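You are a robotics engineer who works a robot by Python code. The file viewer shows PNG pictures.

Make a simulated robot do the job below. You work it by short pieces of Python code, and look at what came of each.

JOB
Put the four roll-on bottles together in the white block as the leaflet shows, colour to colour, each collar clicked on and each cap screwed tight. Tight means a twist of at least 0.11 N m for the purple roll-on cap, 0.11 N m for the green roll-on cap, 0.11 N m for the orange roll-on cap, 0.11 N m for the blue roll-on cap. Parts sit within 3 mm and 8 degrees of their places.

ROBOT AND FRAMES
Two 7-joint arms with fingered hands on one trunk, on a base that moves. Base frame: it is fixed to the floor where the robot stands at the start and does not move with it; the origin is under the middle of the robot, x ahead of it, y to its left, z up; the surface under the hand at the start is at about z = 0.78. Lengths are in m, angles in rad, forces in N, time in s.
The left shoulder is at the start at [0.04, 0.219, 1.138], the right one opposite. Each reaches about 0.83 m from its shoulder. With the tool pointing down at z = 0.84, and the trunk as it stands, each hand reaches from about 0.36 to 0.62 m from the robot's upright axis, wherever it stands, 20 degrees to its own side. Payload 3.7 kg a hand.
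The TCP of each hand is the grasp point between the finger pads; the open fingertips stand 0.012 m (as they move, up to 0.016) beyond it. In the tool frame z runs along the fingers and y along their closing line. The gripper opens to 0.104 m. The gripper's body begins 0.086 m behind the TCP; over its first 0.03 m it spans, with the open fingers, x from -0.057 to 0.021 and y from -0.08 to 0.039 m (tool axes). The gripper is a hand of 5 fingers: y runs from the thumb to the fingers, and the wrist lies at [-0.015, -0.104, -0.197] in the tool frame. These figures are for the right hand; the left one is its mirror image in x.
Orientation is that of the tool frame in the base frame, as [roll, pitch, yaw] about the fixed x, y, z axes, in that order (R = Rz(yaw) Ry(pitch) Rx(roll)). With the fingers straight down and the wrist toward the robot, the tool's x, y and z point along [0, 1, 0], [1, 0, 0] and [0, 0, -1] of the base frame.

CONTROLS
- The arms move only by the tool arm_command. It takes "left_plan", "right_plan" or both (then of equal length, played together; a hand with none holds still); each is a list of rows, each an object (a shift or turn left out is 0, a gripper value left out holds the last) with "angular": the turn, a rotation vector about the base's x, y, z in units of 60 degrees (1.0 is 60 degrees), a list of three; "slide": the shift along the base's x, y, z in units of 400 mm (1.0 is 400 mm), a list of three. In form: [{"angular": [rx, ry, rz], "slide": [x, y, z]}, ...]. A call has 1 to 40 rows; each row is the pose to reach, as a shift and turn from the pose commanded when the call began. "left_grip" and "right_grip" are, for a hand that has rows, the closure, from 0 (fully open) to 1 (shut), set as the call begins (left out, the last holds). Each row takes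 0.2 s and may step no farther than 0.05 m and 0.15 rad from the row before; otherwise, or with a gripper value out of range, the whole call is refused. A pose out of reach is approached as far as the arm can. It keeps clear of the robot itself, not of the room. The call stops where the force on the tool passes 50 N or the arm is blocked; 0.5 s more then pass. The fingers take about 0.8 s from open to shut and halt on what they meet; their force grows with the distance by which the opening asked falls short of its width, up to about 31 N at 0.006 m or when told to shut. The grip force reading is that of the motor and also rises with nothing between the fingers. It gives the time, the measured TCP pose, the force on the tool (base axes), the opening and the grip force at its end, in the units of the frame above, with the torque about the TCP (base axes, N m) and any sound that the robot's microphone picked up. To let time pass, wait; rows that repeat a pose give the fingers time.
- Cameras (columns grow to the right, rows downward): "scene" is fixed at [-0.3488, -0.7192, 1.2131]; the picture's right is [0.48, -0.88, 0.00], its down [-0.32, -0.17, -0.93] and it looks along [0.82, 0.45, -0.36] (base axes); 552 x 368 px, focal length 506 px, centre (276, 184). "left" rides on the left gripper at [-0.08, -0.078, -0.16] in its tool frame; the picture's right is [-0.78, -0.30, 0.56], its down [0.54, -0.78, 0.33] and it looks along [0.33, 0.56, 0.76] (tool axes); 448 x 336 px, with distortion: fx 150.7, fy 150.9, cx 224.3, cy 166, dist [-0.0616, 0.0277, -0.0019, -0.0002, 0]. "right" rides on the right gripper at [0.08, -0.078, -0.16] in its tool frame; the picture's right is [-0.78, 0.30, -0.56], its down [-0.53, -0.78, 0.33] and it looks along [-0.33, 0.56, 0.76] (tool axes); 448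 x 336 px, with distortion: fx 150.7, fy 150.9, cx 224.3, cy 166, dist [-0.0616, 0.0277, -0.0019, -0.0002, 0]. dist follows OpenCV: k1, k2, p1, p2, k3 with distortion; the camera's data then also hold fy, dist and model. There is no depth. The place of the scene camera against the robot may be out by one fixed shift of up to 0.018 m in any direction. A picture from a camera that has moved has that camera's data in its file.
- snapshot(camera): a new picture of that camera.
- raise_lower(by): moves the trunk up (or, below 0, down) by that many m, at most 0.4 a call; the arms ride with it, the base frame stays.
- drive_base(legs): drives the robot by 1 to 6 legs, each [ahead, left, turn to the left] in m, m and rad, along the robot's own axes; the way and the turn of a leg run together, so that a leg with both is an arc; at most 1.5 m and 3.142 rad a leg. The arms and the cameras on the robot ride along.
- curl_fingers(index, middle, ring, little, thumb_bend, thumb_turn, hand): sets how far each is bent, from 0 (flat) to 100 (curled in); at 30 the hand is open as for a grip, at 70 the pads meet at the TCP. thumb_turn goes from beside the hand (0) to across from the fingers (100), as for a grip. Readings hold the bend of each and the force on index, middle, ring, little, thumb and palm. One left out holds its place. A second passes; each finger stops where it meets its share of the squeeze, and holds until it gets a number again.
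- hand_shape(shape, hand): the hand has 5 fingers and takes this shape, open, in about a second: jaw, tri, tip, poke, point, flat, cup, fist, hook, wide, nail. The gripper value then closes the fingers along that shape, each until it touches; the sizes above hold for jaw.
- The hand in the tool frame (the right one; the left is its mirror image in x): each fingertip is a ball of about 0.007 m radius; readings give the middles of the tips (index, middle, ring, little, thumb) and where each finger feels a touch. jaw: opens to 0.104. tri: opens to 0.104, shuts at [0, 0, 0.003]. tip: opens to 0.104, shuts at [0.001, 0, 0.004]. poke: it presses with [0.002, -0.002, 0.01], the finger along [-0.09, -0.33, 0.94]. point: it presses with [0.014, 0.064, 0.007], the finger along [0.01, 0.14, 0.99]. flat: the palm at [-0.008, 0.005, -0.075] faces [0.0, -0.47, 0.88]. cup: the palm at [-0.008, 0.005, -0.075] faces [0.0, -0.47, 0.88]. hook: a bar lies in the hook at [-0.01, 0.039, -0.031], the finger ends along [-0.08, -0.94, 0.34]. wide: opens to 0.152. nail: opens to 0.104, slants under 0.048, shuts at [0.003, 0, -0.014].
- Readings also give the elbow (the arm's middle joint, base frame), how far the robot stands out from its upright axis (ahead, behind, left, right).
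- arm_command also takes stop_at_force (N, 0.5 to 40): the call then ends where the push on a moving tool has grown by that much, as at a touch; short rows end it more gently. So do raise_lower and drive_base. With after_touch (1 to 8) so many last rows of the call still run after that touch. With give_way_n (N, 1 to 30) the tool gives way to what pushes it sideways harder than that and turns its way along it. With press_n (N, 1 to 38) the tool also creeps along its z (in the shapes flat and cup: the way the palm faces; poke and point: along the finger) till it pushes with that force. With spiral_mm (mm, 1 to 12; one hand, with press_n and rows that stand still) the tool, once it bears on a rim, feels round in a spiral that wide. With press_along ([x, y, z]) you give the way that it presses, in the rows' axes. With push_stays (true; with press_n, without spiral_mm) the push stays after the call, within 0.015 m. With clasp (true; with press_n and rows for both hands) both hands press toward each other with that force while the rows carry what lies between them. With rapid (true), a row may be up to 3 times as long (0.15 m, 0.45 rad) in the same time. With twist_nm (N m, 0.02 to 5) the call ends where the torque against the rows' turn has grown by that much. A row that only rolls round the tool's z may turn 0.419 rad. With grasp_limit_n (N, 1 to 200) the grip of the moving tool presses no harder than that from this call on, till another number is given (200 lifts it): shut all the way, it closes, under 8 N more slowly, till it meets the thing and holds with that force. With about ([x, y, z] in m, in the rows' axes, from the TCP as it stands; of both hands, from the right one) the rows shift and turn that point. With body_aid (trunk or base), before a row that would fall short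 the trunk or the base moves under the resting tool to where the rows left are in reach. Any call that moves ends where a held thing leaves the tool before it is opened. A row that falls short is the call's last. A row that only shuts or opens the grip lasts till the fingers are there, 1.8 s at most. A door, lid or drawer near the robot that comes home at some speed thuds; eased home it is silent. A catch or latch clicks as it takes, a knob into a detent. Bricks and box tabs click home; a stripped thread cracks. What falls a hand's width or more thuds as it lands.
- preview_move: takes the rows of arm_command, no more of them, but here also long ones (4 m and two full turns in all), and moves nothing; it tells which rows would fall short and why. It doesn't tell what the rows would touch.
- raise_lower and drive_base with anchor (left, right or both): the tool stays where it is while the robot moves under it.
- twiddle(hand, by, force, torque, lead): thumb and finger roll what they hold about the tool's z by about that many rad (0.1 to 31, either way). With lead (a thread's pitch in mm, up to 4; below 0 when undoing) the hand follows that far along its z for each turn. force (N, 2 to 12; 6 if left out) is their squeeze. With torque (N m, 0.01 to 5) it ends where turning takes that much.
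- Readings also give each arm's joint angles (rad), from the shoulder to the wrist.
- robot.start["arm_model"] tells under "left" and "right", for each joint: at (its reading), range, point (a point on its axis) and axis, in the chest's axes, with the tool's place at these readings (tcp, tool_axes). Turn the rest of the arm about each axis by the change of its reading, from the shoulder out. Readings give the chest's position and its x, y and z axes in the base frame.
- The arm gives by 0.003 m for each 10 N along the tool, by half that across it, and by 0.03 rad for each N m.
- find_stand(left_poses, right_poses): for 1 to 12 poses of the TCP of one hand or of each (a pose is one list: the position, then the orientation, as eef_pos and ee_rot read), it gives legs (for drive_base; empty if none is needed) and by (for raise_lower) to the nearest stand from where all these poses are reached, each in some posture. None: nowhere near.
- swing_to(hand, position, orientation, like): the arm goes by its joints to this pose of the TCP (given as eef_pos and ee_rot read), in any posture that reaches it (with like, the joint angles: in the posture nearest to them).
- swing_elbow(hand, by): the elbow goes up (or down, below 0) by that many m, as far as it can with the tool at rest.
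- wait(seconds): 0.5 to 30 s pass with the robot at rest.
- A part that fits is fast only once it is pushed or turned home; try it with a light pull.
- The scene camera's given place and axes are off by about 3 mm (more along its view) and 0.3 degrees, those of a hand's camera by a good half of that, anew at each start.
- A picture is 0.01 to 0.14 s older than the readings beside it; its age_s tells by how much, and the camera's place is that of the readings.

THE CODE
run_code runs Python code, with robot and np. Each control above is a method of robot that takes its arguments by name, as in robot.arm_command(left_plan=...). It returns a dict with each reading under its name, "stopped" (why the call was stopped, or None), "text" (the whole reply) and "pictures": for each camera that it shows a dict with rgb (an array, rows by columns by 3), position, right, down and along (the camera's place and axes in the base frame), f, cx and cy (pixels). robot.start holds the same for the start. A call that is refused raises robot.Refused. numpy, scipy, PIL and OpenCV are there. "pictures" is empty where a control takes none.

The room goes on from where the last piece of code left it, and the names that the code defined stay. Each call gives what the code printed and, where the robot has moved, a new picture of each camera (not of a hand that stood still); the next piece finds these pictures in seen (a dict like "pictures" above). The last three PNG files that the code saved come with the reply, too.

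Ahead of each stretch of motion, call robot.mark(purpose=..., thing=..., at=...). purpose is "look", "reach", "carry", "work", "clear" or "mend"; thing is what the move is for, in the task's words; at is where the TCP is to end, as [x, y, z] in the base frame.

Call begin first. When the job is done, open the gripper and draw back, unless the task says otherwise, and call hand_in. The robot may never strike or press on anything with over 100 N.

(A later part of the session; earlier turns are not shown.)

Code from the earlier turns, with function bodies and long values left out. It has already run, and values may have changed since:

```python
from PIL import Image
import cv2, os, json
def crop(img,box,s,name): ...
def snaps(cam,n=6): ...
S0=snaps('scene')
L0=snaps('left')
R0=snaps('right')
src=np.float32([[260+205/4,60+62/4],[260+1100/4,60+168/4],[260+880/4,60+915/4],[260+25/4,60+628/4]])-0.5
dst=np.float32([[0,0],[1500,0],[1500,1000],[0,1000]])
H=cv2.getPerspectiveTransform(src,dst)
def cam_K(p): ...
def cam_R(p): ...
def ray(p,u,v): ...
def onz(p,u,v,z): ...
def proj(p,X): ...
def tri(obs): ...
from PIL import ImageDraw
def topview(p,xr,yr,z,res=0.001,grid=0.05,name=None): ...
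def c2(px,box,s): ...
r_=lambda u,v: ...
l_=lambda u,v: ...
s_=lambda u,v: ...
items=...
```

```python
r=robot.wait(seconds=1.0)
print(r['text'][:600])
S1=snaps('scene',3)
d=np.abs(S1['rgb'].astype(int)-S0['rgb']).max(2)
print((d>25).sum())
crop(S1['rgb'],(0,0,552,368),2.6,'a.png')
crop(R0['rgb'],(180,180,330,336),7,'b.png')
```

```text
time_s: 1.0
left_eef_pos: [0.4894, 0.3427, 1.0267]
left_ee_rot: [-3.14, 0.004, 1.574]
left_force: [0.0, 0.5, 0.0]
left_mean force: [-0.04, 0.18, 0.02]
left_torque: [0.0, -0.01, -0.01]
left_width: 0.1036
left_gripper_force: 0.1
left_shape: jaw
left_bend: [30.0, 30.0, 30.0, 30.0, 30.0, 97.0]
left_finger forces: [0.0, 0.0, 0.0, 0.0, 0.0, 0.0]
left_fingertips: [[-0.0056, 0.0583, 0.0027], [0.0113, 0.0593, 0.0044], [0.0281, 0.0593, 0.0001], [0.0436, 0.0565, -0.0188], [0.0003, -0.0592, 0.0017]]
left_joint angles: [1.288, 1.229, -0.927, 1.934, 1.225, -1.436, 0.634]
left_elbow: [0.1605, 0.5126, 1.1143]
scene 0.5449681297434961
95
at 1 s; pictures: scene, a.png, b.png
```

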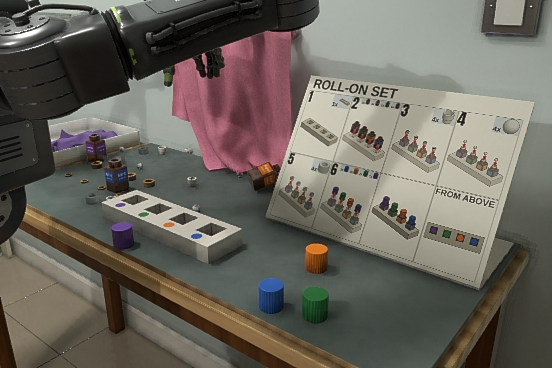

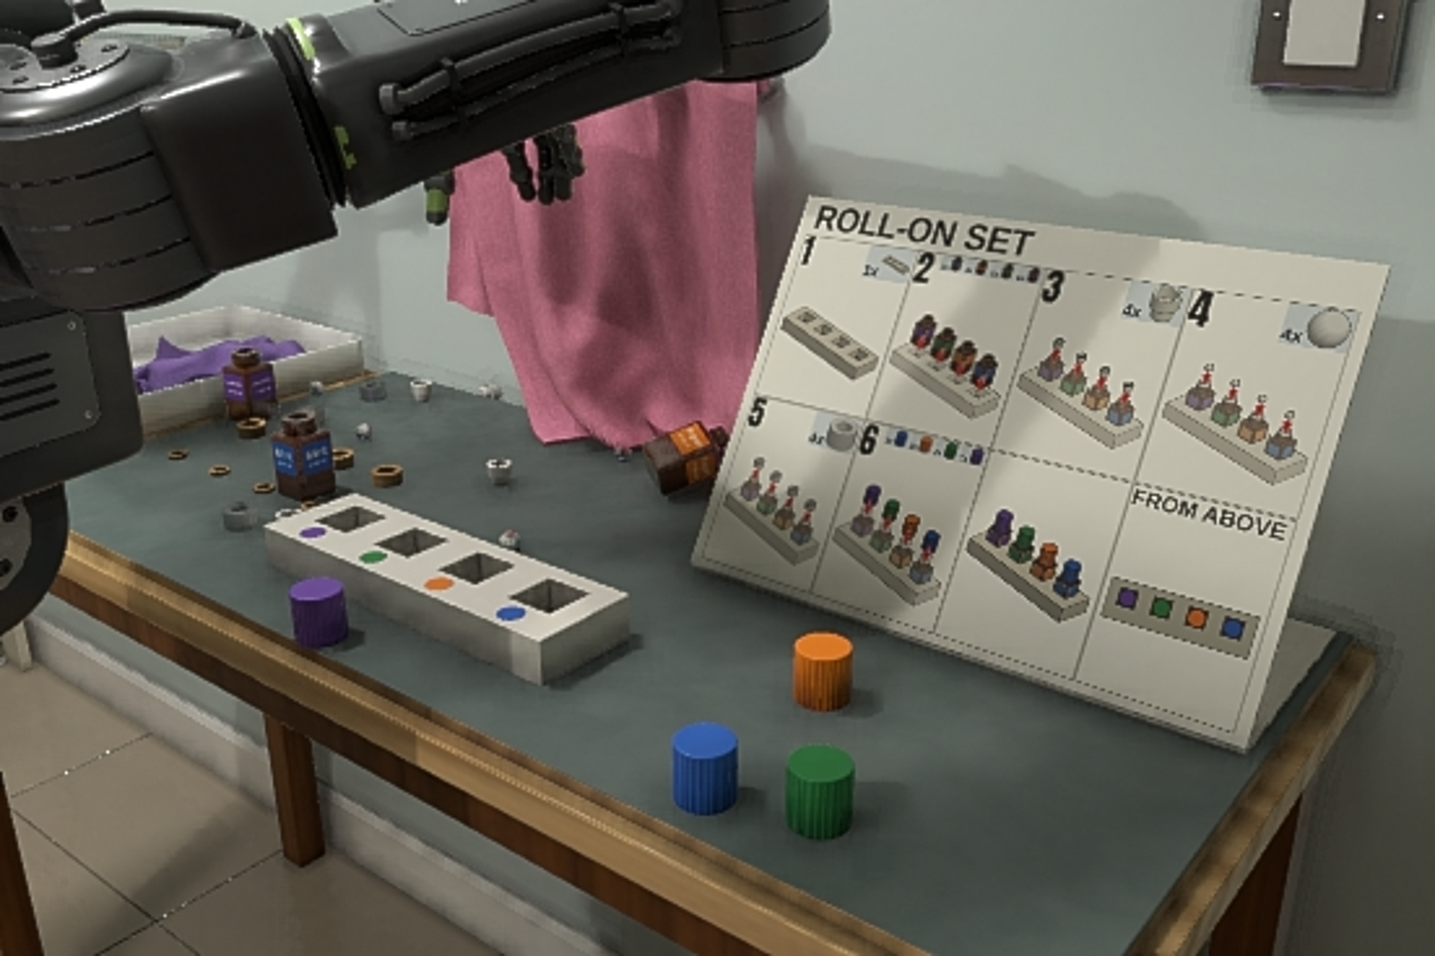

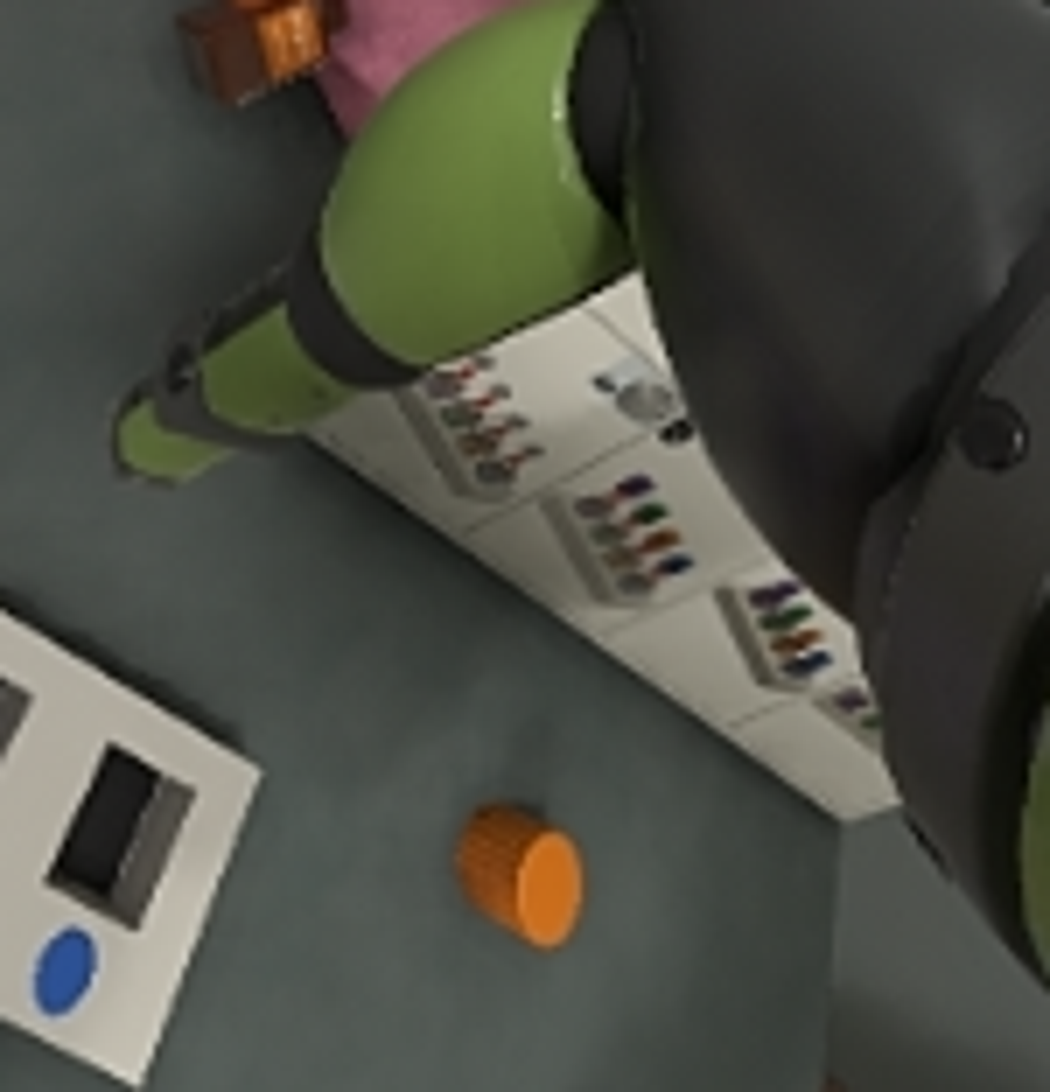

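```python
crop(S0['rgb'],(95,180,255,270),9,'a.png')
crop(R0['rgb'],(60,216,225,336),8,'b.png')
```

```text
at 1 s; pictures: a.png, b.png
```

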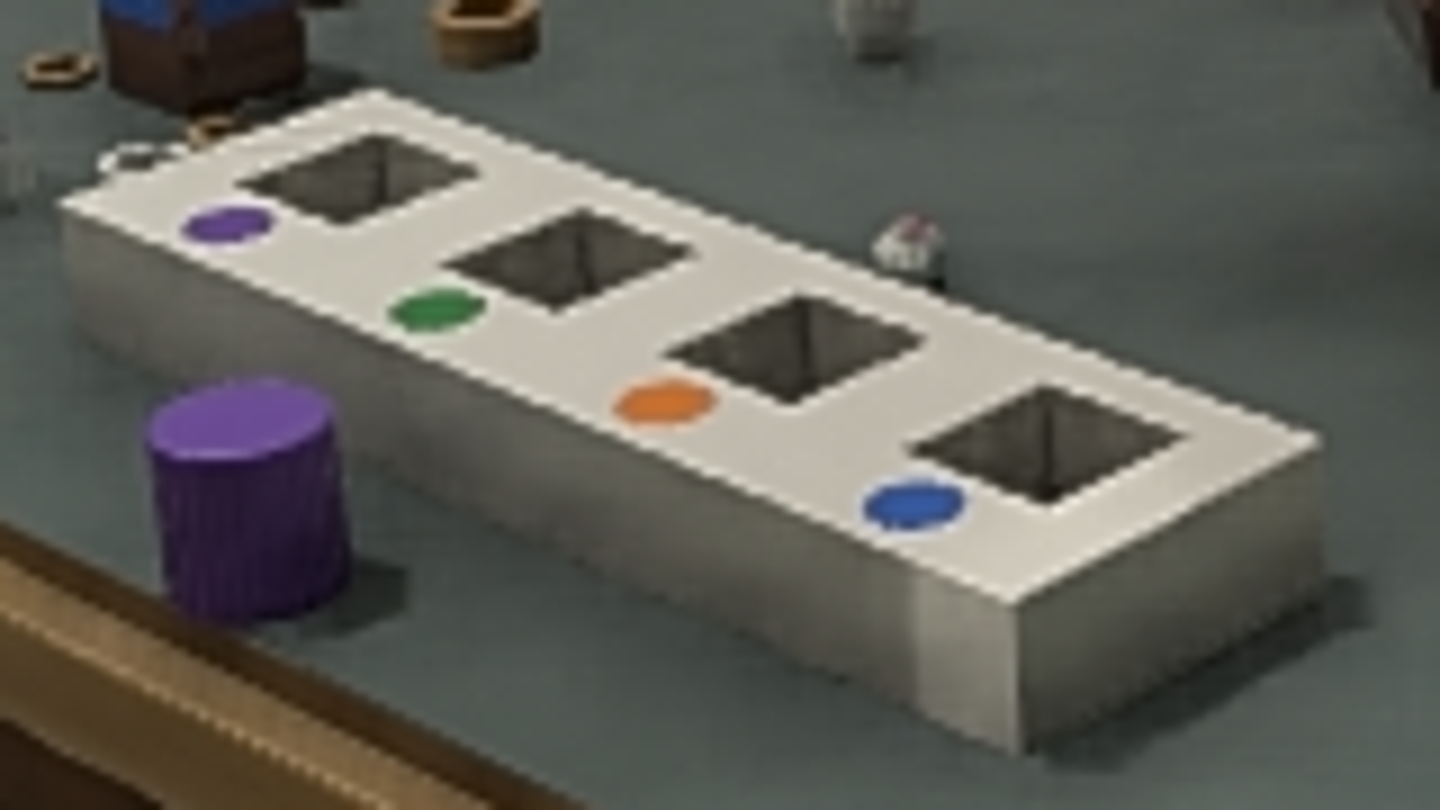

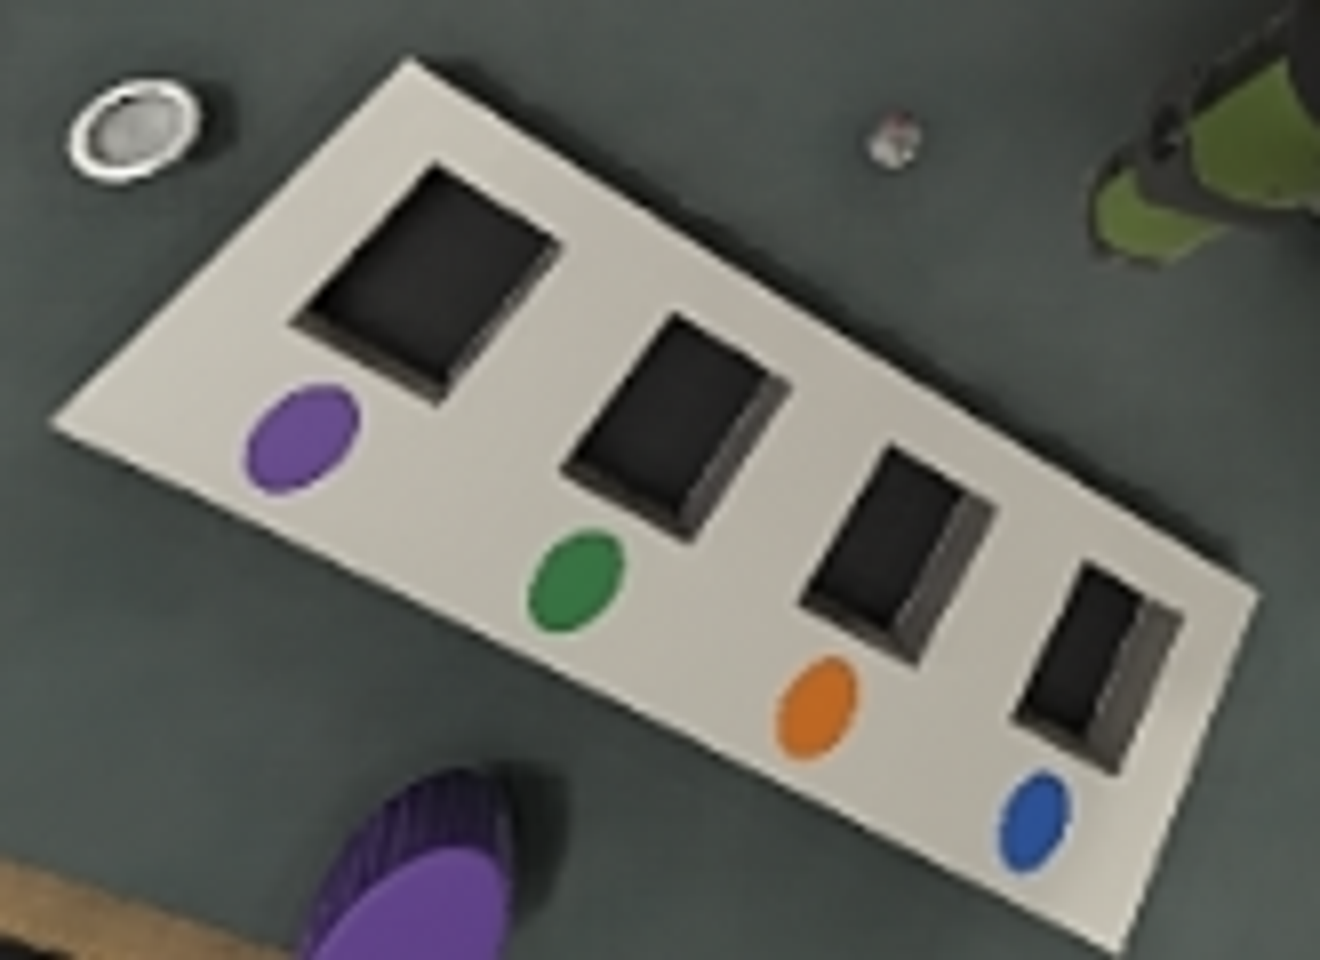

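```python
from scipy.optimize import least_squares
from scipy.spatial.transform import Rotation as Rot
S0['cam']='scene';R0['cam']='right';L0['cam']='left'
CAL={'scene':np.zeros(6),'right':np.zeros(6),'left':np.zeros(6)}
def corr(p,c=None):
    if p.get('corrected'): return p
    c=CAL[p['cam']] if c is None else c
    R=cam_R(p); q=dict(p)
    q['position']=np.array(p['position'])+R.T@c[:3]
    R2=Rot.from_rotvec(c[3:]).as_matrix()@R
    q['right'],q['down'],q['along']=R2; q['corrected']=True
    return q
sa=lambda u,v:(S0,)+c2((u,v),(95,180),9)
rb=lambda u,v:(R0,)+c2((u,v),(60,216),8)
OBS=dict(items)
OBS.update({'bk_FL':[sa(57,203),rb(48,421)],'bk_BL':[sa(373,88),rb(410,54)],'bk_BR':[sa(1326,438),rb(1262,594)],'bk_FR':[sa(1014,605),rb(1121,957)],
'dot0':[sa(228,225),rb(302,438)],'dot1':[sa(437,310),rb(576,581)],'dot2':[sa(665,402),rb(817,708)],'dot3':[sa(914,505),rb(1035,822)],
's0_FL':[sa(236,183),rb(288,322)],'s0_BL':[sa(378,132),rb(436,161)],'s0_BR':[sa(483,172),rb(565,243)],'s0_FR':[sa(340,226),rb(438,407)],
's1_FL':[sa(441,265),rb(558,468)],'s1_BL':[sa(582,208),rb(676,310)],'s1_BR':[sa(697,252),rb(794,384)],'s1_FR':[sa(555,311),rb(690,546)],
's2_FL':[sa(661,353),rb(797,604)],'s2_BL':[sa(803,293),rb(891,442)],'s2_BR':[sa(929,341),rb(999,509)],'s2_FR':[sa(792,405),rb(917,668)],
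's3_FL':[sa(905,449),rb(1010,719)],'s3_BL':[sa(1047,384),rb(1086,559)],'s3_BR':[sa(1189,436),rb(1185,618)],'s3_FR':[sa(1046,505),rb(1117,777)],
'ballD':[sa(909,246),rb(893,140)],
'hou4':[sa(143,161),rb(135,130)],
'hou3':[s_(1135,466),r_(644,711)],
'capO':[(S0,)+c2((822,648),(0,0),2.6),(R0,)+c2((549,888),(180,180),7)],
'col3':[s_(335,606),r_(158,890)],
})
def bundle(OBS,groups=(),verbose=True):
    names=list(OBS); X0=np.array([tri([(corr(p),u,v) for p,u,v in OBS[n]])[0] for n in names])
    cams=['scene','right','left']
    def res(x):
        c={k:x[6*i:6*i+6] for i,k in enumerate(cams)}
        X=x[18:18+3*len(names)].reshape(-1,3); out=[]; cache={}
        for n,Xi in zip(names,X):
            for p,u,v in OBS[n]:
                if id(p) not in cache: cache[id(p)]=corr(p,c[p['cam']])
                out+=list((proj(cache[id(p)],Xi)[0]-[u,v])/0.3)
        out+=list(c['scene'][:3]/0.011)+list(c['scene'][3:]/0.004)
        for k in cams[1:]: out+=list(c[k][:3]/0.0015)+list(c[k][3:]/0.003)
        for g in groups:
            z=np.array([X[names.index(n),2] for n in g]); out+=list((z-z.mean())/0.0003)
        return np.array(out)
    s=least_squares(res,np.concatenate([CAL[k] for k in cams]+[X0.ravel()]),loss='soft_l1',x_scale=0.001)
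    for i,k in enumerate(cams): CAL[k]=s.x[6*i:6*i+6]
    PT={n:X for n,X in zip(names,s.x[18:].reshape(-1,3))}
    if verbose:
        print({k:v.round(4) for k,v in CAL.items()})
        for n in names: print(n,PT[n].round(4),[ (proj(corr(p),PT[n])[0]-[u,v]).round(1).tolist() for p,u,v in OBS[n]])
    return PT
G=[[n for n in OBS if n[:2] in('bk','do','s0','s1','s2','s3')],['ring1','ring2','ring3','ring4'],['sring2','sring3'],['ballA','ballB','ballD'],['col1','col2','col3'],['hou1','hou3','hou4']]
PT=bundle(OBS,G)
```

```text
{'scene': array([ 0.0116, -0.0102,  0.0084, -0.0019, -0.0008, -0.0034]), 'right': array([ 0.0009, -0.0002, -0.0012, -0.0031, -0.0004, -0.0046]), 'left': array([ 0.0006,  0.0007,  0.0014,  0.0014, -0.0002,  0.0004])}
ballA [0.6438 0.3003 0.8035] [[0.1, 0.0], [-0.1, 0.4], [0.1, -0.1]]
col1 [0.6664 0.2411 0.8087] [[0.1, 0.0], [-0.0, 0.1], [-0.1, -0.2]]
hou1 [0.682  0.1879 0.8139] [[-0.0, -0.6], [0.2, -0.1], [-0.0, 0.5]]
hou2 [0.7475 0.1498 0.7923] [[0.3, -0.1], [0.0, -0.0], [-0.3, 0.2]]
col2 [0.5718 0.2372 0.8087] [[0.0, -0.0], [0.0, 0.1]]
ballB [0.5603 0.1557 0.8034] [[-0.1, -0.4], [0.2, 0.1], [0.2, -0.0]]
ring1 [0.5175 0.2621 0.8062] [[0.1, -0.1], [0.0, 0.1], [-0.1, 0.1]]
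ring2 [0.5055 0.194  0.8062] [[0.1, -0.0], [-0.0, 0.1]]
ring3 [0.4941 0.1254 0.8062] [[0.1, 0.1], [-0.0, -0.1], [-0.3, -0.0]]
ring4 [0.4823 0.057  0.8062] [[-0.1, 0.2], [-0.0, -0.2], [-0.1, -0.0]]
sring2 [0.428  0.2072 0.7977] [[-0.2, 0.2], [0.0, -0.5], [0.2, -0.1]]
sring3 [0.4156 0.1392 0.7978] [[0.2, 0.1], [-0.1, 0.2], [-0.1, 0.0]]
bk_FL [0.3046 0.0172 0.8276] [[0.1, -0.2], [-0.1, 0.1]]
bk_BL [0.3877 0.0031 0.8277] [[0.2, -0.1], [-0.1, 0.0]]
bk_BR [ 0.3359 -0.2901  0.8278] [[-0.0, 0.2], [-0.0, -0.1]]
bk_FR [ 0.2531 -0.2756  0.8276] [[-0.0, -0.2], [0.1, 0.1]]
dot0 [ 0.3114 -0.0261  0.8278] [[-0.1, 0.2], [0.0, -0.1]]
dot1 [ 0.2993 -0.0964  0.8278] [[-0.1, 0.2], [0.1, -0.1]]
dot2 [ 0.2872 -0.1665  0.8278] [[-0.2, 0.3], [0.1, -0.1]]
dot3 [ 0.2749 -0.237   0.8278] [[0.0, 0.2], [-0.1, -0.1]]
s0_FL [ 0.3301 -0.0096  0.8277] [[-0.2, 0.0], [0.1, -0.0]]
s0_BL [ 0.3684 -0.0164  0.8277] [[0.2, -0.2], [-0.1, 0.1]]
s0_BR [ 0.3616 -0.0536  0.8277] [[0.2, -0.1], [-0.1, 0.1]]
s0_FR [ 0.323  -0.0477  0.8278] [[0.1, 0.1], [-0.1, -0.0]]
s1_FL [ 0.3183 -0.0799  0.8276] [[-0.2, -0.1], [0.2, 0.0]]
s1_BL [ 0.3561 -0.0868  0.8277] [[0.2, -0.1], [-0.2, 0.1]]
s1_BR [ 0.3492 -0.1243  0.8277] [[0.2, -0.0], [-0.2, 0.0]]
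s1_FR [ 0.3109 -0.118   0.8278] [[-0.0, 0.1], [0.0, -0.0]]
s2_FL [ 0.3054 -0.1504  0.8277] [[-0.1, 0.1], [0.1, -0.0]]
s2_BL [ 0.3437 -0.1568  0.8276] [[0.1, -0.2], [-0.1, 0.1]]
s2_BR [ 0.3366 -0.1947  0.8277] [[0.2, -0.1], [-0.2, 0.1]]
s2_FR [ 0.299  -0.1888  0.8277] [[-0.1, 0.0], [0.1, -0.0]]
s3_FL [ 0.2936 -0.2204  0.8277] [[-0.1, 0.1], [0.2, -0.1]]
s3_BL [ 0.3315 -0.2271  0.8276] [[-0.0, -0.2], [0.0, 0.1]]
s3_BR [ 0.3248 -0.2656  0.8277] [[-0.0, -0.0], [0.1, 0.0]]
s3_FR [ 0.287  -0.2584  0.8277] [[-0.1, 0.1], [0.1, -0.1]]
ballD [ 0.4163 -0.1272  0.8035] [[-0.0, 0.0], [0.0, -0.0]]
hou4 [0.3536 0.0429 0.8139] [[0.4, 0.0], [-0.2, 0.0]]
hou3 [ 0.5269 -0.0331  0.8139] [[0.1, -0.1], [-0.1, 0.0]]
capO [ 0.3261 -0.4358  0.8299] [[0.1, -0.1], [-0.2, 0.1]]
col3 [0.3511 0.0978 0.8087] [[-0.0, 0.1], [0.0, -0.0]]
at 1 s; pictures: none, as the robot has not moved
```

```python
Sc=corr(S0);Rc=corr(R0);Lc=corr(L0)
ZT=0.7955
f=lambda u,v,z:onz(Sc,*c2((u,v),(0,0),2.6),z).round(4)
BL=f(692,566,ZT);BR=f(1247,749,ZT);print('leaf bottom',BL,BR)
e=(BL-BR)/np.linalg.norm(BL-BR)
for nm,(u,v),B in (('TL',(808,196),BL),('TR',(1391,265),BR)):
    o,d=ray(Sc,*c2((u,v),(0,0),2.6)); t=((B-o)@e)/(d@e); print(nm,(o+t*d).round(4))
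print('leaf base back corner',f(1337,631,ZT),'table corner',f(1378,650,ZT), 'table front',f(70,555,ZT),f(860,945,ZT))
print('blockFR bottom', [onz(Sc,*c2((1020,752),(95,180),9),z).round(4) for z in (0.79,0.7955)])
for n,(u,v) in dict(O=(822,648),B=(705,741),G=(820,763),P=(317,589)).items(): print(n,f(u,v,0.8299))
crop(S0['rgb'],(150,132,210,168),20,'a.png')
crop(R0['rgb'],(105,72,170,125),18,'b.png')
crop(L0['rgb'],(265,80,325,135),18,'c.png')
```

```text
leaf bottom [ 0.4556 -0.2693  0.7955] [ 0.3897 -0.6787  0.7955]
TL [ 0.6011 -0.2927  1.0558]
TR [ 0.5441 -0.7035  1.0533]
leaf base back corner [ 0.5733 -0.711   0.7955] table corner [ 0.5569 -0.7375  0.7955] table front [0.2439 0.1677 0.7955] [ 0.1301 -0.5449  0.7955]
blockFR bottom [array([ 0.2624, -0.268 ,  0.79  ]), array([ 0.2547, -0.2738,  0.7955])]
O [ 0.3258 -0.4358  0.8299]
B [ 0.2004 -0.4233  0.8299]
G [ 0.2106 -0.4869  0.8299]
P [ 0.2398 -0.1011  0.8299]
at 1 s; pictures: a.png, b.png, c.png
```

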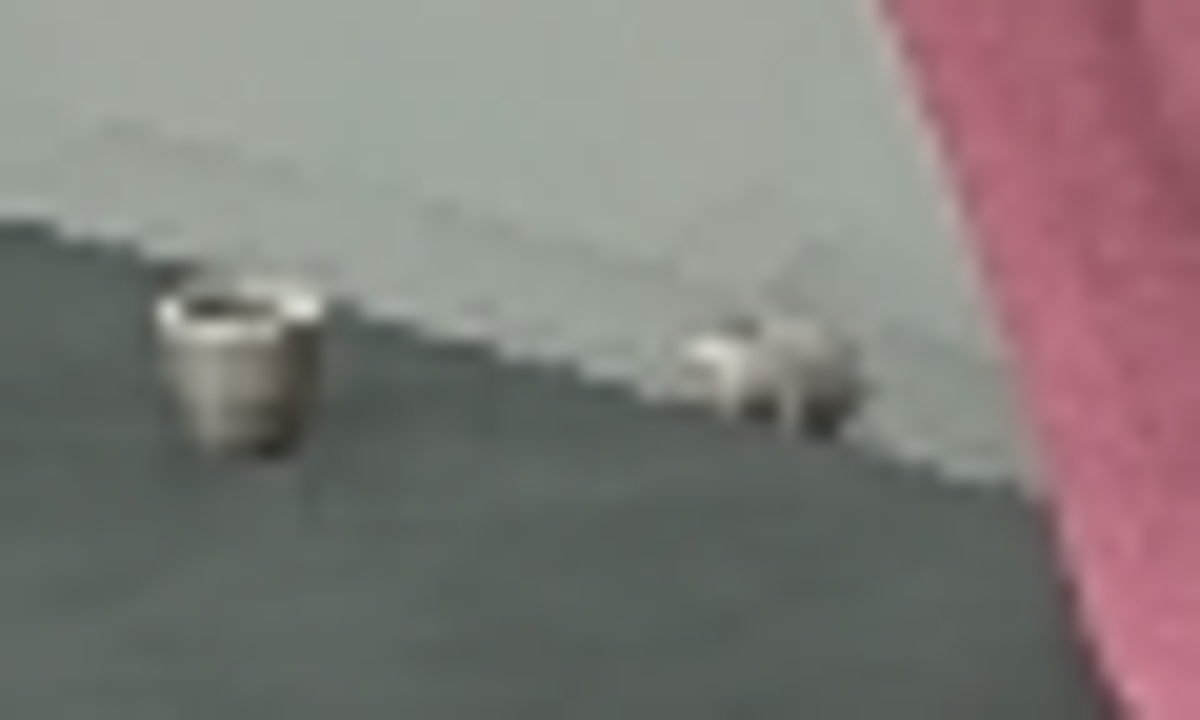

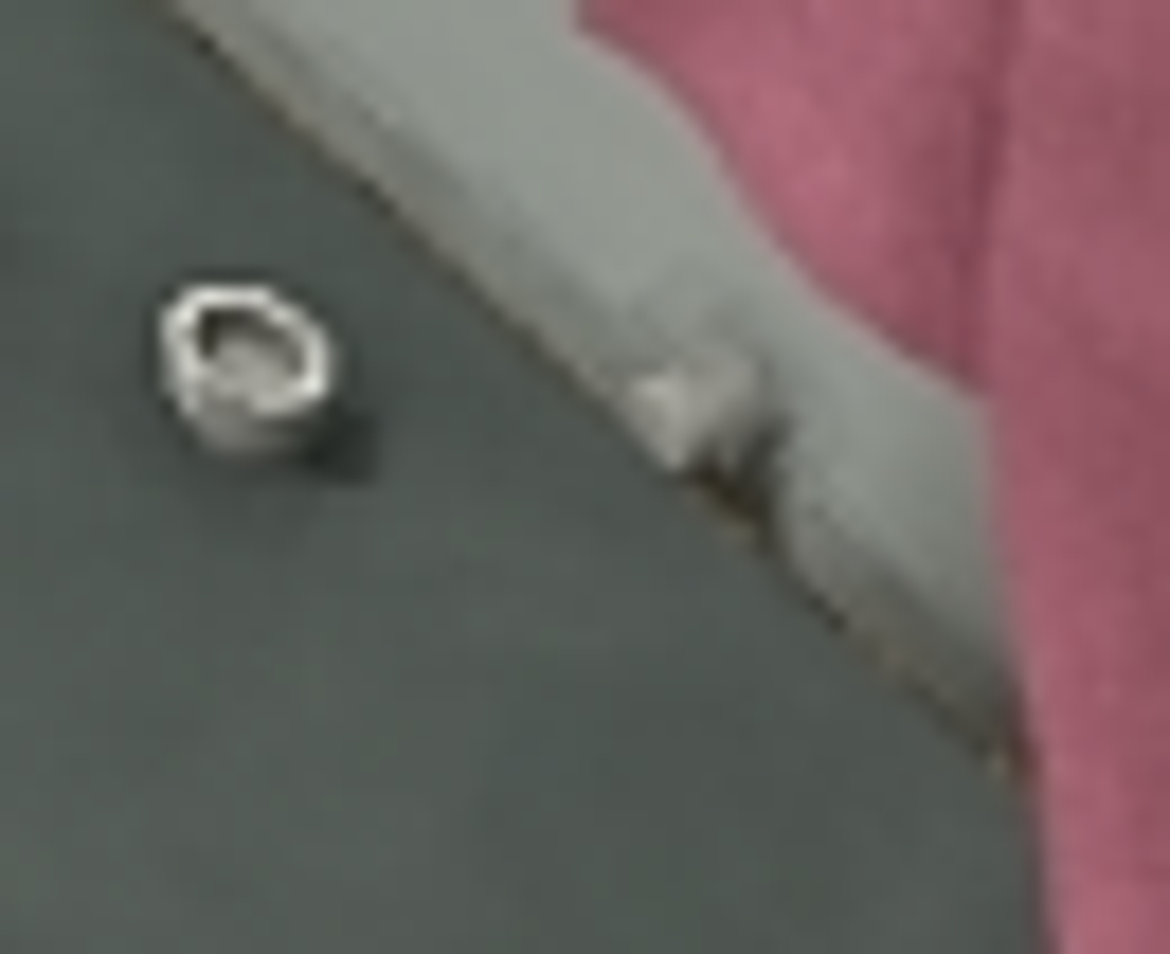

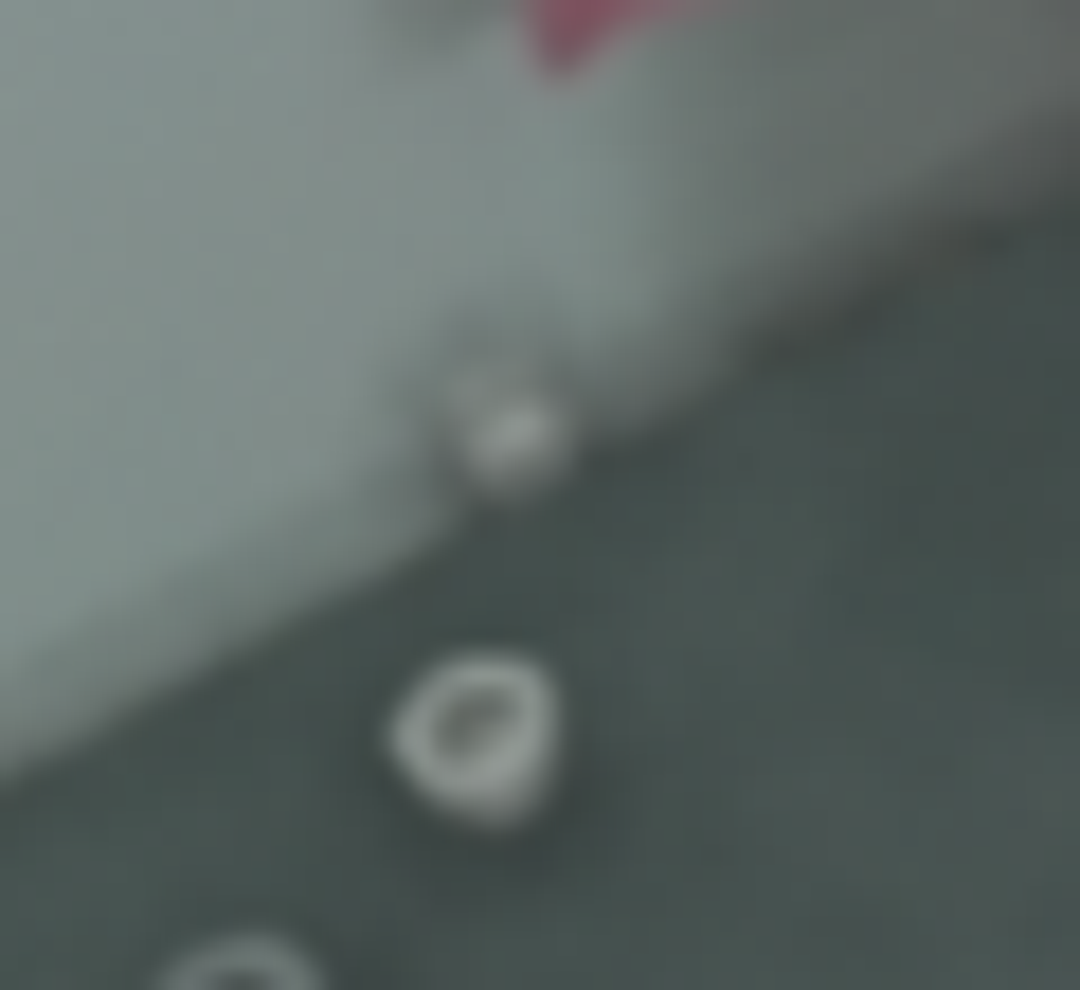

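```python
AM=robot.start['arm_model']
def rodr(a,t):
    K=np.array([[0,-a[2],a[1]],[a[2],0,-a[0]],[-a[1],a[0],0]]); return np.eye(3)+np.sin(t)*K+(1-np.cos(t))*K@K
ARM={}
for h in AM:
    m=AM[h]; ax=np.array(m['axis']); ax/=np.linalg.norm(ax,axis=1)[:,None]
    Rt=np.array(m['tool_axes']).T; U,_,Vt=np.linalg.svd(Rt)
    ARM[h]=dict(q0=np.array(m['at']),lim=np.array(m['range']),pt=np.array(m['point']),ax=ax,tcp=np.array(m['tcp']),Rt=U@Vt)
def fk(h,q,full=False):
    A=ARM[h]; R=np.eye(3); t=np.zeros(3); pts=[];axs=[]
    for i in range(7):
        pts.append(R@A['pt'][i]+t); axs.append(R@A['ax'][i])
        Ri=rodr(A['ax'][i],q[i]-A['q0'][i]); t=R@(A['pt'][i]-Ri@A['pt'][i])+t; R=R@Ri
    p=R@A['tcp']+t; Rt=R@A['Rt']
    return (p,Rt,np.array(pts),np.array(axs)) if full else (p,Rt)
def ik(h,p,R,q,it=80):
    q=np.array(q,float); lim=ARM[h]['lim']; lo=lim[:,0]+0.03; hi=lim[:,1]-0.03
    for k in range(it):
        pp,RR,pts,axs=fk(h,q,True)
        e=np.concatenate([p-pp,0.3*Rot.from_matrix(R@RR.T).as_rotvec()])
        if np.linalg.norm(e)<3e-4: break
        J=np.vstack([np.cross(axs,pp-pts).T,0.3*axs.T])
        free=np.ones(7,bool)
        for _ in range(2):
            Jf=J*free; dq=Jf.T@np.linalg.solve(Jf@Jf.T+1e-4*np.eye(6),e)
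            free&=~(((q<=lo+1e-6)&(dq<0))|((q>=hi-1e-6)&(dq>0)))
        dq*=min(1,0.3/(np.abs(dq).max()+1e-9)); q=np.clip(q+dq,lo,hi)
    return q,np.linalg.norm(e)
RD=np.array([[0,1,0],[1,0,0],[0,0,-1.]])
def Rz(a): return rodr(np.array([0,0,1.]),np.radians(a))
def Ry(a): return rodr(np.array([0,1.,0]),np.radians(a))
def Rx(a): return rodr(np.array([1.,0,0]),np.radians(a))
def Rdown(yaw,pitch=0,roll=0):
    # pitch>0: fingers lean forward (away from wrist); roll about the hand's forward axis
    return Rz(yaw)@Rx(roll)@Ry(-pitch)@RD
def eul(R): return Rot.from_matrix(R).as_euler('xyz').tolist()
def mat(e): return Rot.from_euler('xyz',e).as_matrix()
ST=dict(robot.start)
def upd(r):
    ST.update({k:v for k,v in r.items() if k not in('pictures',)}); return r
def tcp(h): return np.array(ST[h+'_eef_pos']),mat(ST[h+'_ee_rot'])
def qof(h): return np.array(ST[h+'_joint angles'])
for h in ('left','right'):
    print(h,fk(h,qof(h),True)[2].round(3))
def reach(h,p,R,chest=(0.003,0.001,1.138),head=0,seeds=None):
    Rc_=Rz(head); pl=Rc_.T@(np.array(p)-chest); Rl=Rc_.T@R
    best=None
    for q in (seeds or [qof(h)]):
        q,e=ik(h,pl,Rl,q)
        if best is None or e<best[1]: best=(q,e)
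        if e<1e-3: break
    return best
import time
t=time.time()
for h,ys in (('right',[0.2,0.1,0,-0.1,-0.2,-0.3,-0.45]),):
  for cz in (1.138,1.0,1.23):
    for yaw in (-10,35,80):
        print(h,'chest z',cz,'yaw',yaw)
        for y in ys:
            print('  y %5.2f '%y+''.join('#' if reach(h,[x,y,0.82],Rdown(yaw),(0,0,cz))[1]<1e-3 else '.' for x in np.arange(0.2,0.81,0.05)))
print(time.time()-t)
```

```text
left [[ 0.038  0.15   0.001]
 [ 0.038  0.218  0.001]
 [ 0.069  0.308 -0.008]
 [ 0.158  0.512 -0.021]
 [ 0.237  0.472  0.015]
 [ 0.381  0.356  0.089]
 [ 0.414  0.356  0.046]]
right [[ 0.038 -0.152  0.   ]
 [ 0.038 -0.22   0.   ]
 [ 0.11  -0.279  0.023]
 [ 0.288 -0.399  0.082]
 [ 0.32  -0.31   0.099]
 [ 0.348 -0.114  0.121]
 [ 0.381 -0.114  0.077]]
right chest z 1.138 yaw -10
  y  0.20 ...###.......
  y  0.10 .########....
  y  0.00 ###########..
  y -0.10 ...########..
  y -0.20 ...########..
  y -0.30 ...########..
  y -0.45 ##########...
right chest z 1.138 yaw 35
  y  0.20 ########.....
  y  0.10 #########....
  y  0.00 ..########...
  y -0.10 ...######....
  y -0.20 ...#####.....
  y -0.30 .####........
  y -0.45 #####........
right chest z 1.138 yaw 80
  y  0.20 ####.........
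  y  0.10 #####........
  y  0.00 .###.........
  y -0.10 .##..........
  y -0.20 .............
  y -0.30 #............
  y -0.45 ###..........
right chest z 1.0 yaw -10
  y  0.20 ....##.......
  y  0.10 .#########...
  y  0.00 .##########..
  y -0.10 ...########..
  y -0.20 ....########.
  y -0.30 ....########.
  y -0.45 .#########...
right chest z 1.0 yaw 35
  y  0.20 #########....
  y  0.10 ##########...
  y  0.00 ..########...
  y -0.10 ...######....
  y -0.20 ...#####.....
  y -0.30 .............
  y -0.45 .####........
right chest z 1.0 yaw 80
  y  0.20 ####.........
  y  0.10 ####.........
  y  0.00 .##..........
  y -0.10 .............
  y -0.20 .............
  y -0.30 .............
  y -0.45 .............
right chest z 1.23 yaw -10
  y  0.20 ...##........
  y  0.10 #########....
  y  0.00 ##########...
  y -0.10 ###########..
  y -0.20 ....#######..
  y -0.30 .....######..
  y -0.45 ##..######...
right chest z 1.23 yaw 35
  y  0.20 ########.....
  y  0.10 #########....
  y  0.00 ...######....
  y -0.10 ...######....
  y -0.20 ########.....
  y -0.30 ..####.......
  y -0.45 ####.........
right chest z 1.23 yaw 80
  y  0.20 ####.........
  y  0.10 #####........
  y  0.00 #####........
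  y -0.10 ####.........
  y -0.20 .............
  y -0.30 #............
  y -0.45 ###..........
36.40900754928589
at 1 s; pictures: none, as the robot has not moved
```

```python
def rel(h,poses):
    p0,R0_=tcp(h)
    return [{'slide':((np.array(p)-p0)/0.4).tolist(),'angular':(Rot.from_matrix(R@R0_.T).as_rotvec()/(np.pi/3)).tolist()} for p,R in poses]
def pv(h,poses,show=True):
    try:
        r=robot.preview_move(**{h+'_plan':rel(h,poses)})
        if show: print(h,np.round(poses[-1][0],3),r['text'])
        return r
    except robot.Refused as e: print('refused',e)
SOCK=[np.mean([PT['s%d_%s'%(i,c)] for c in('FL','BL','BR','FR')],0) for i in range(4)]
print(np.round(SOCK,4))
for h,yaw in (('right',-10),('left',-10),('left',-50)):
    for i in (0,3):
        s=SOCK[i]
        pv(h,[([s[0],s[1],0.95],Rdown(yaw)),([s[0],s[1],0.85],Rdown(yaw))])
```

```text
[[ 0.3458 -0.0318  0.8277]
 [ 0.3336 -0.1022  0.8277]
 [ 0.3212 -0.1726  0.8277]
 [ 0.3092 -0.2429  0.8277]]
right [ 0.346 -0.032  0.85 ] every row is in reach
right fingertips at the last pose, as now bent (base frame): [[0.404, -0.037, 0.85], [0.402, -0.054, 0.849], [0.399, -0.07, 0.853], [0.394, -0.085, 0.872], [0.287, -0.022, 0.851]]
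right [ 0.309 -0.243  0.85 ] right hand would fall short: row 1, 2 (row 1: joint 4 at its end (1 is at the shoulder); short by 0.091 m and 0.07 rad; the last pose is in reach with the trunk moved by -0.25 m; with body_aid the robot looks for a place from which the rows are in reach)
right fingertips at the last pose, as now bent (base frame): [[0.367, -0.248, 0.85], [0.365, -0.265, 0.849], [0.362, -0.282, 0.853], [0.357, -0.296, 0.872], [0.251, -0.233, 0.851]]
left [ 0.346 -0.032  0.85 ] every row is in reach
left fingertips at the last pose, as now bent (base frame): [[0.4, -0.049, 0.849], [0.404, -0.032, 0.848], [0.408, -0.016, 0.852], [0.408, 0.0, 0.871], [0.286, -0.022, 0.85]]
left [ 0.309 -0.243  0.85 ] left hand would fall short: row 1, 2 (row 1: joint 2 at its end (1 is at the shoulder); short by 0.016 m and 0.0 rad; no clear posture reaches the last pose from here; it does with the base -0.1 m ahead and 0.0 to the left; it does with the tool turned by [-0.209, -0.157, 0.0] rad about the base axes; with body_aid the robot looks for a place from which the rows are in reach)
left fingertips at the last pose, as now bent (base frame): [[0.364, -0.26, 0.849], [0.368, -0.243, 0.848], [0.372, -0.227, 0.852], [0.371, -0.211, 0.871], [0.249, -0.233, 0.85]]
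left [ 0.346 -0.032  0.85 ] every row is in reach
left fingertips at the last pose, as now bent (base frame): [[0.377, -0.081, 0.849], [0.39, -0.071, 0.848], [0.404, -0.061, 0.852], [0.414, -0.049, 0.871], [0.306, 0.013, 0.85]]
left [ 0.309 -0.243  0.85 ] every row is in reach
left fingertips at the last pose, as now bent (base frame): [[0.34, -0.292, 0.849], [0.354, -0.282, 0.848], [0.368, -0.272, 0.852], [0.377, -0.26, 0.871], [0.27, -0.198, 0.85]]
at 1 s; pictures: scene
```

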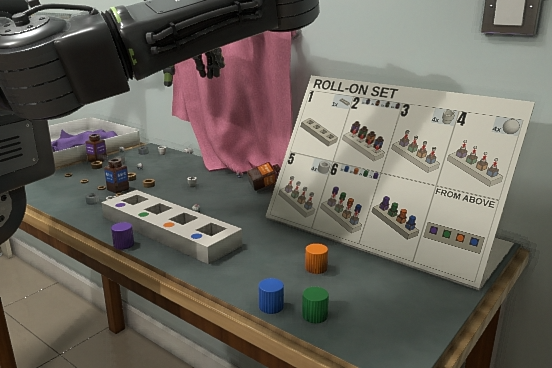

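```python
def T(*obs):
    X,e=tri([(corr(p),u,v) for p,u,v in obs]); return X
def Tp(n,*obs):
    X,e=tri([(corr(p),u,v) for p,u,v in obs]); print(n,X.round(4),'uv',uv(X).round(4),np.round(e,4)); return X
YAWT=np.degrees(np.arctan2(*(SOCK[0]-SOCK[3])[[1,0]]))-90
print('block yaw',YAWT)
def uv(X): return Rz(-YAWT)@np.array(X,float)
def xy(u,v,z): return Rz(YAWT)@np.array([u,v,z],float)
s26=lambda u,v:(S0,)+c2((u,v),(0,0),2.6)
Tp('towel corner',r_(553,292),l_(583,133),s26(448,298))
Tp('towel tip1',r_(680,595),l_(963,128),s26(541,444))
Tp('knob',(R0,327,102),s26(770,88))
so=lambda u,v:(S0,)+c2((u,v),(215,140),12)
ro=lambda u,v:(R0,)+c2((u,v),(185,150),14)
Tp('ballC',so(297,405),ro(148,188))
o1=Tp('or bottom top-left',so(385,378),ro(335,492))
o2=Tp('or bottom top-right',so(462,490),ro(392,630))
o3=Tp('or shoulder top-left',so(645,263),ro(545,405))
o4=Tp('or shoulder top-right',so(715,372),ro(590,530))
Tp('purple neck',l_(490,493),s_(355,122))
Tp('blue neck',r_(281,708),s_(518,320))
print('col4',onz(Lc,*c2((594,790),(150,50),4),0.8087))
for u,v in ((0,222),(500,355),(1030,492)): print('mat back edge',uv(onz(Sc,*c2((u,v),(150,132),20),ZT)).round(4))
for u,v in ((175,10),(620,420),(1000,765)): print('mat back edge R',uv(onz(Rc,*c2((u,v),(105,72),18),ZT)).round(4))
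print('hou2',uv(PT['hou2']))
topview(Sc,(0.0,0.8),(-0.8,0.45),ZT,name='t1.png');
```

```text
block yaw -9.820905198834197
towel corner [0.692  0.1493 0.9076] uv [0.6564 0.2651 0.9076] [0.0014 0.0002 0.0012]
towel tip1 [ 0.6243 -0.01    0.7993] uv [0.6168 0.0967 0.7993] [0.0014 0.0015 0.0029]
knob [ 0.7056 -0.2093  1.1391] uv [ 0.731  -0.0859  1.1391] [0.0137 0.0137]
ballC [ 0.6271 -0.0994  0.8043] uv [0.6349 0.009  0.8043] [0.0007 0.0007]
or bottom top-left [ 0.5688 -0.1571  0.8384] uv [ 0.5872 -0.0578  0.8384] [0.0008 0.0008]
or bottom top-right [ 0.5523 -0.1845  0.8272] uv [ 0.5757 -0.0875  0.8272] [0.0019 0.0019]
or shoulder top-left [ 0.6066 -0.1901  0.854 ] uv [ 0.6301 -0.0839  0.854 ] [0.0007 0.0007]
or shoulder top-right [ 0.591  -0.2151  0.8425] uv [ 0.619  -0.1111  0.8425] [0.001 0.001]
purple neck [0.5544 0.299  0.8651] uv [0.4953 0.3892 0.8651] [0. 0.]
blue neck [0.4281 0.0997 0.866 ] uv [0.4048 0.1713 0.866 ] [0. 0.]
col4 [0.40421069 0.33503672 0.8087    ]
mat back edge [0.6844 0.4115 0.7955]
mat back edge [0.6858 0.3028 0.7955]
mat back edge [0.6883 0.1983 0.7955]
mat back edge R [0.6942 0.3673 0.7955]
mat back edge R [0.6933 0.2772 0.7955]
mat back edge R [0.6932 0.1943 0.7955]
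hou2 [0.71099448 0.2751204  0.79227679]
at 1 s; pictures: t1.png
```

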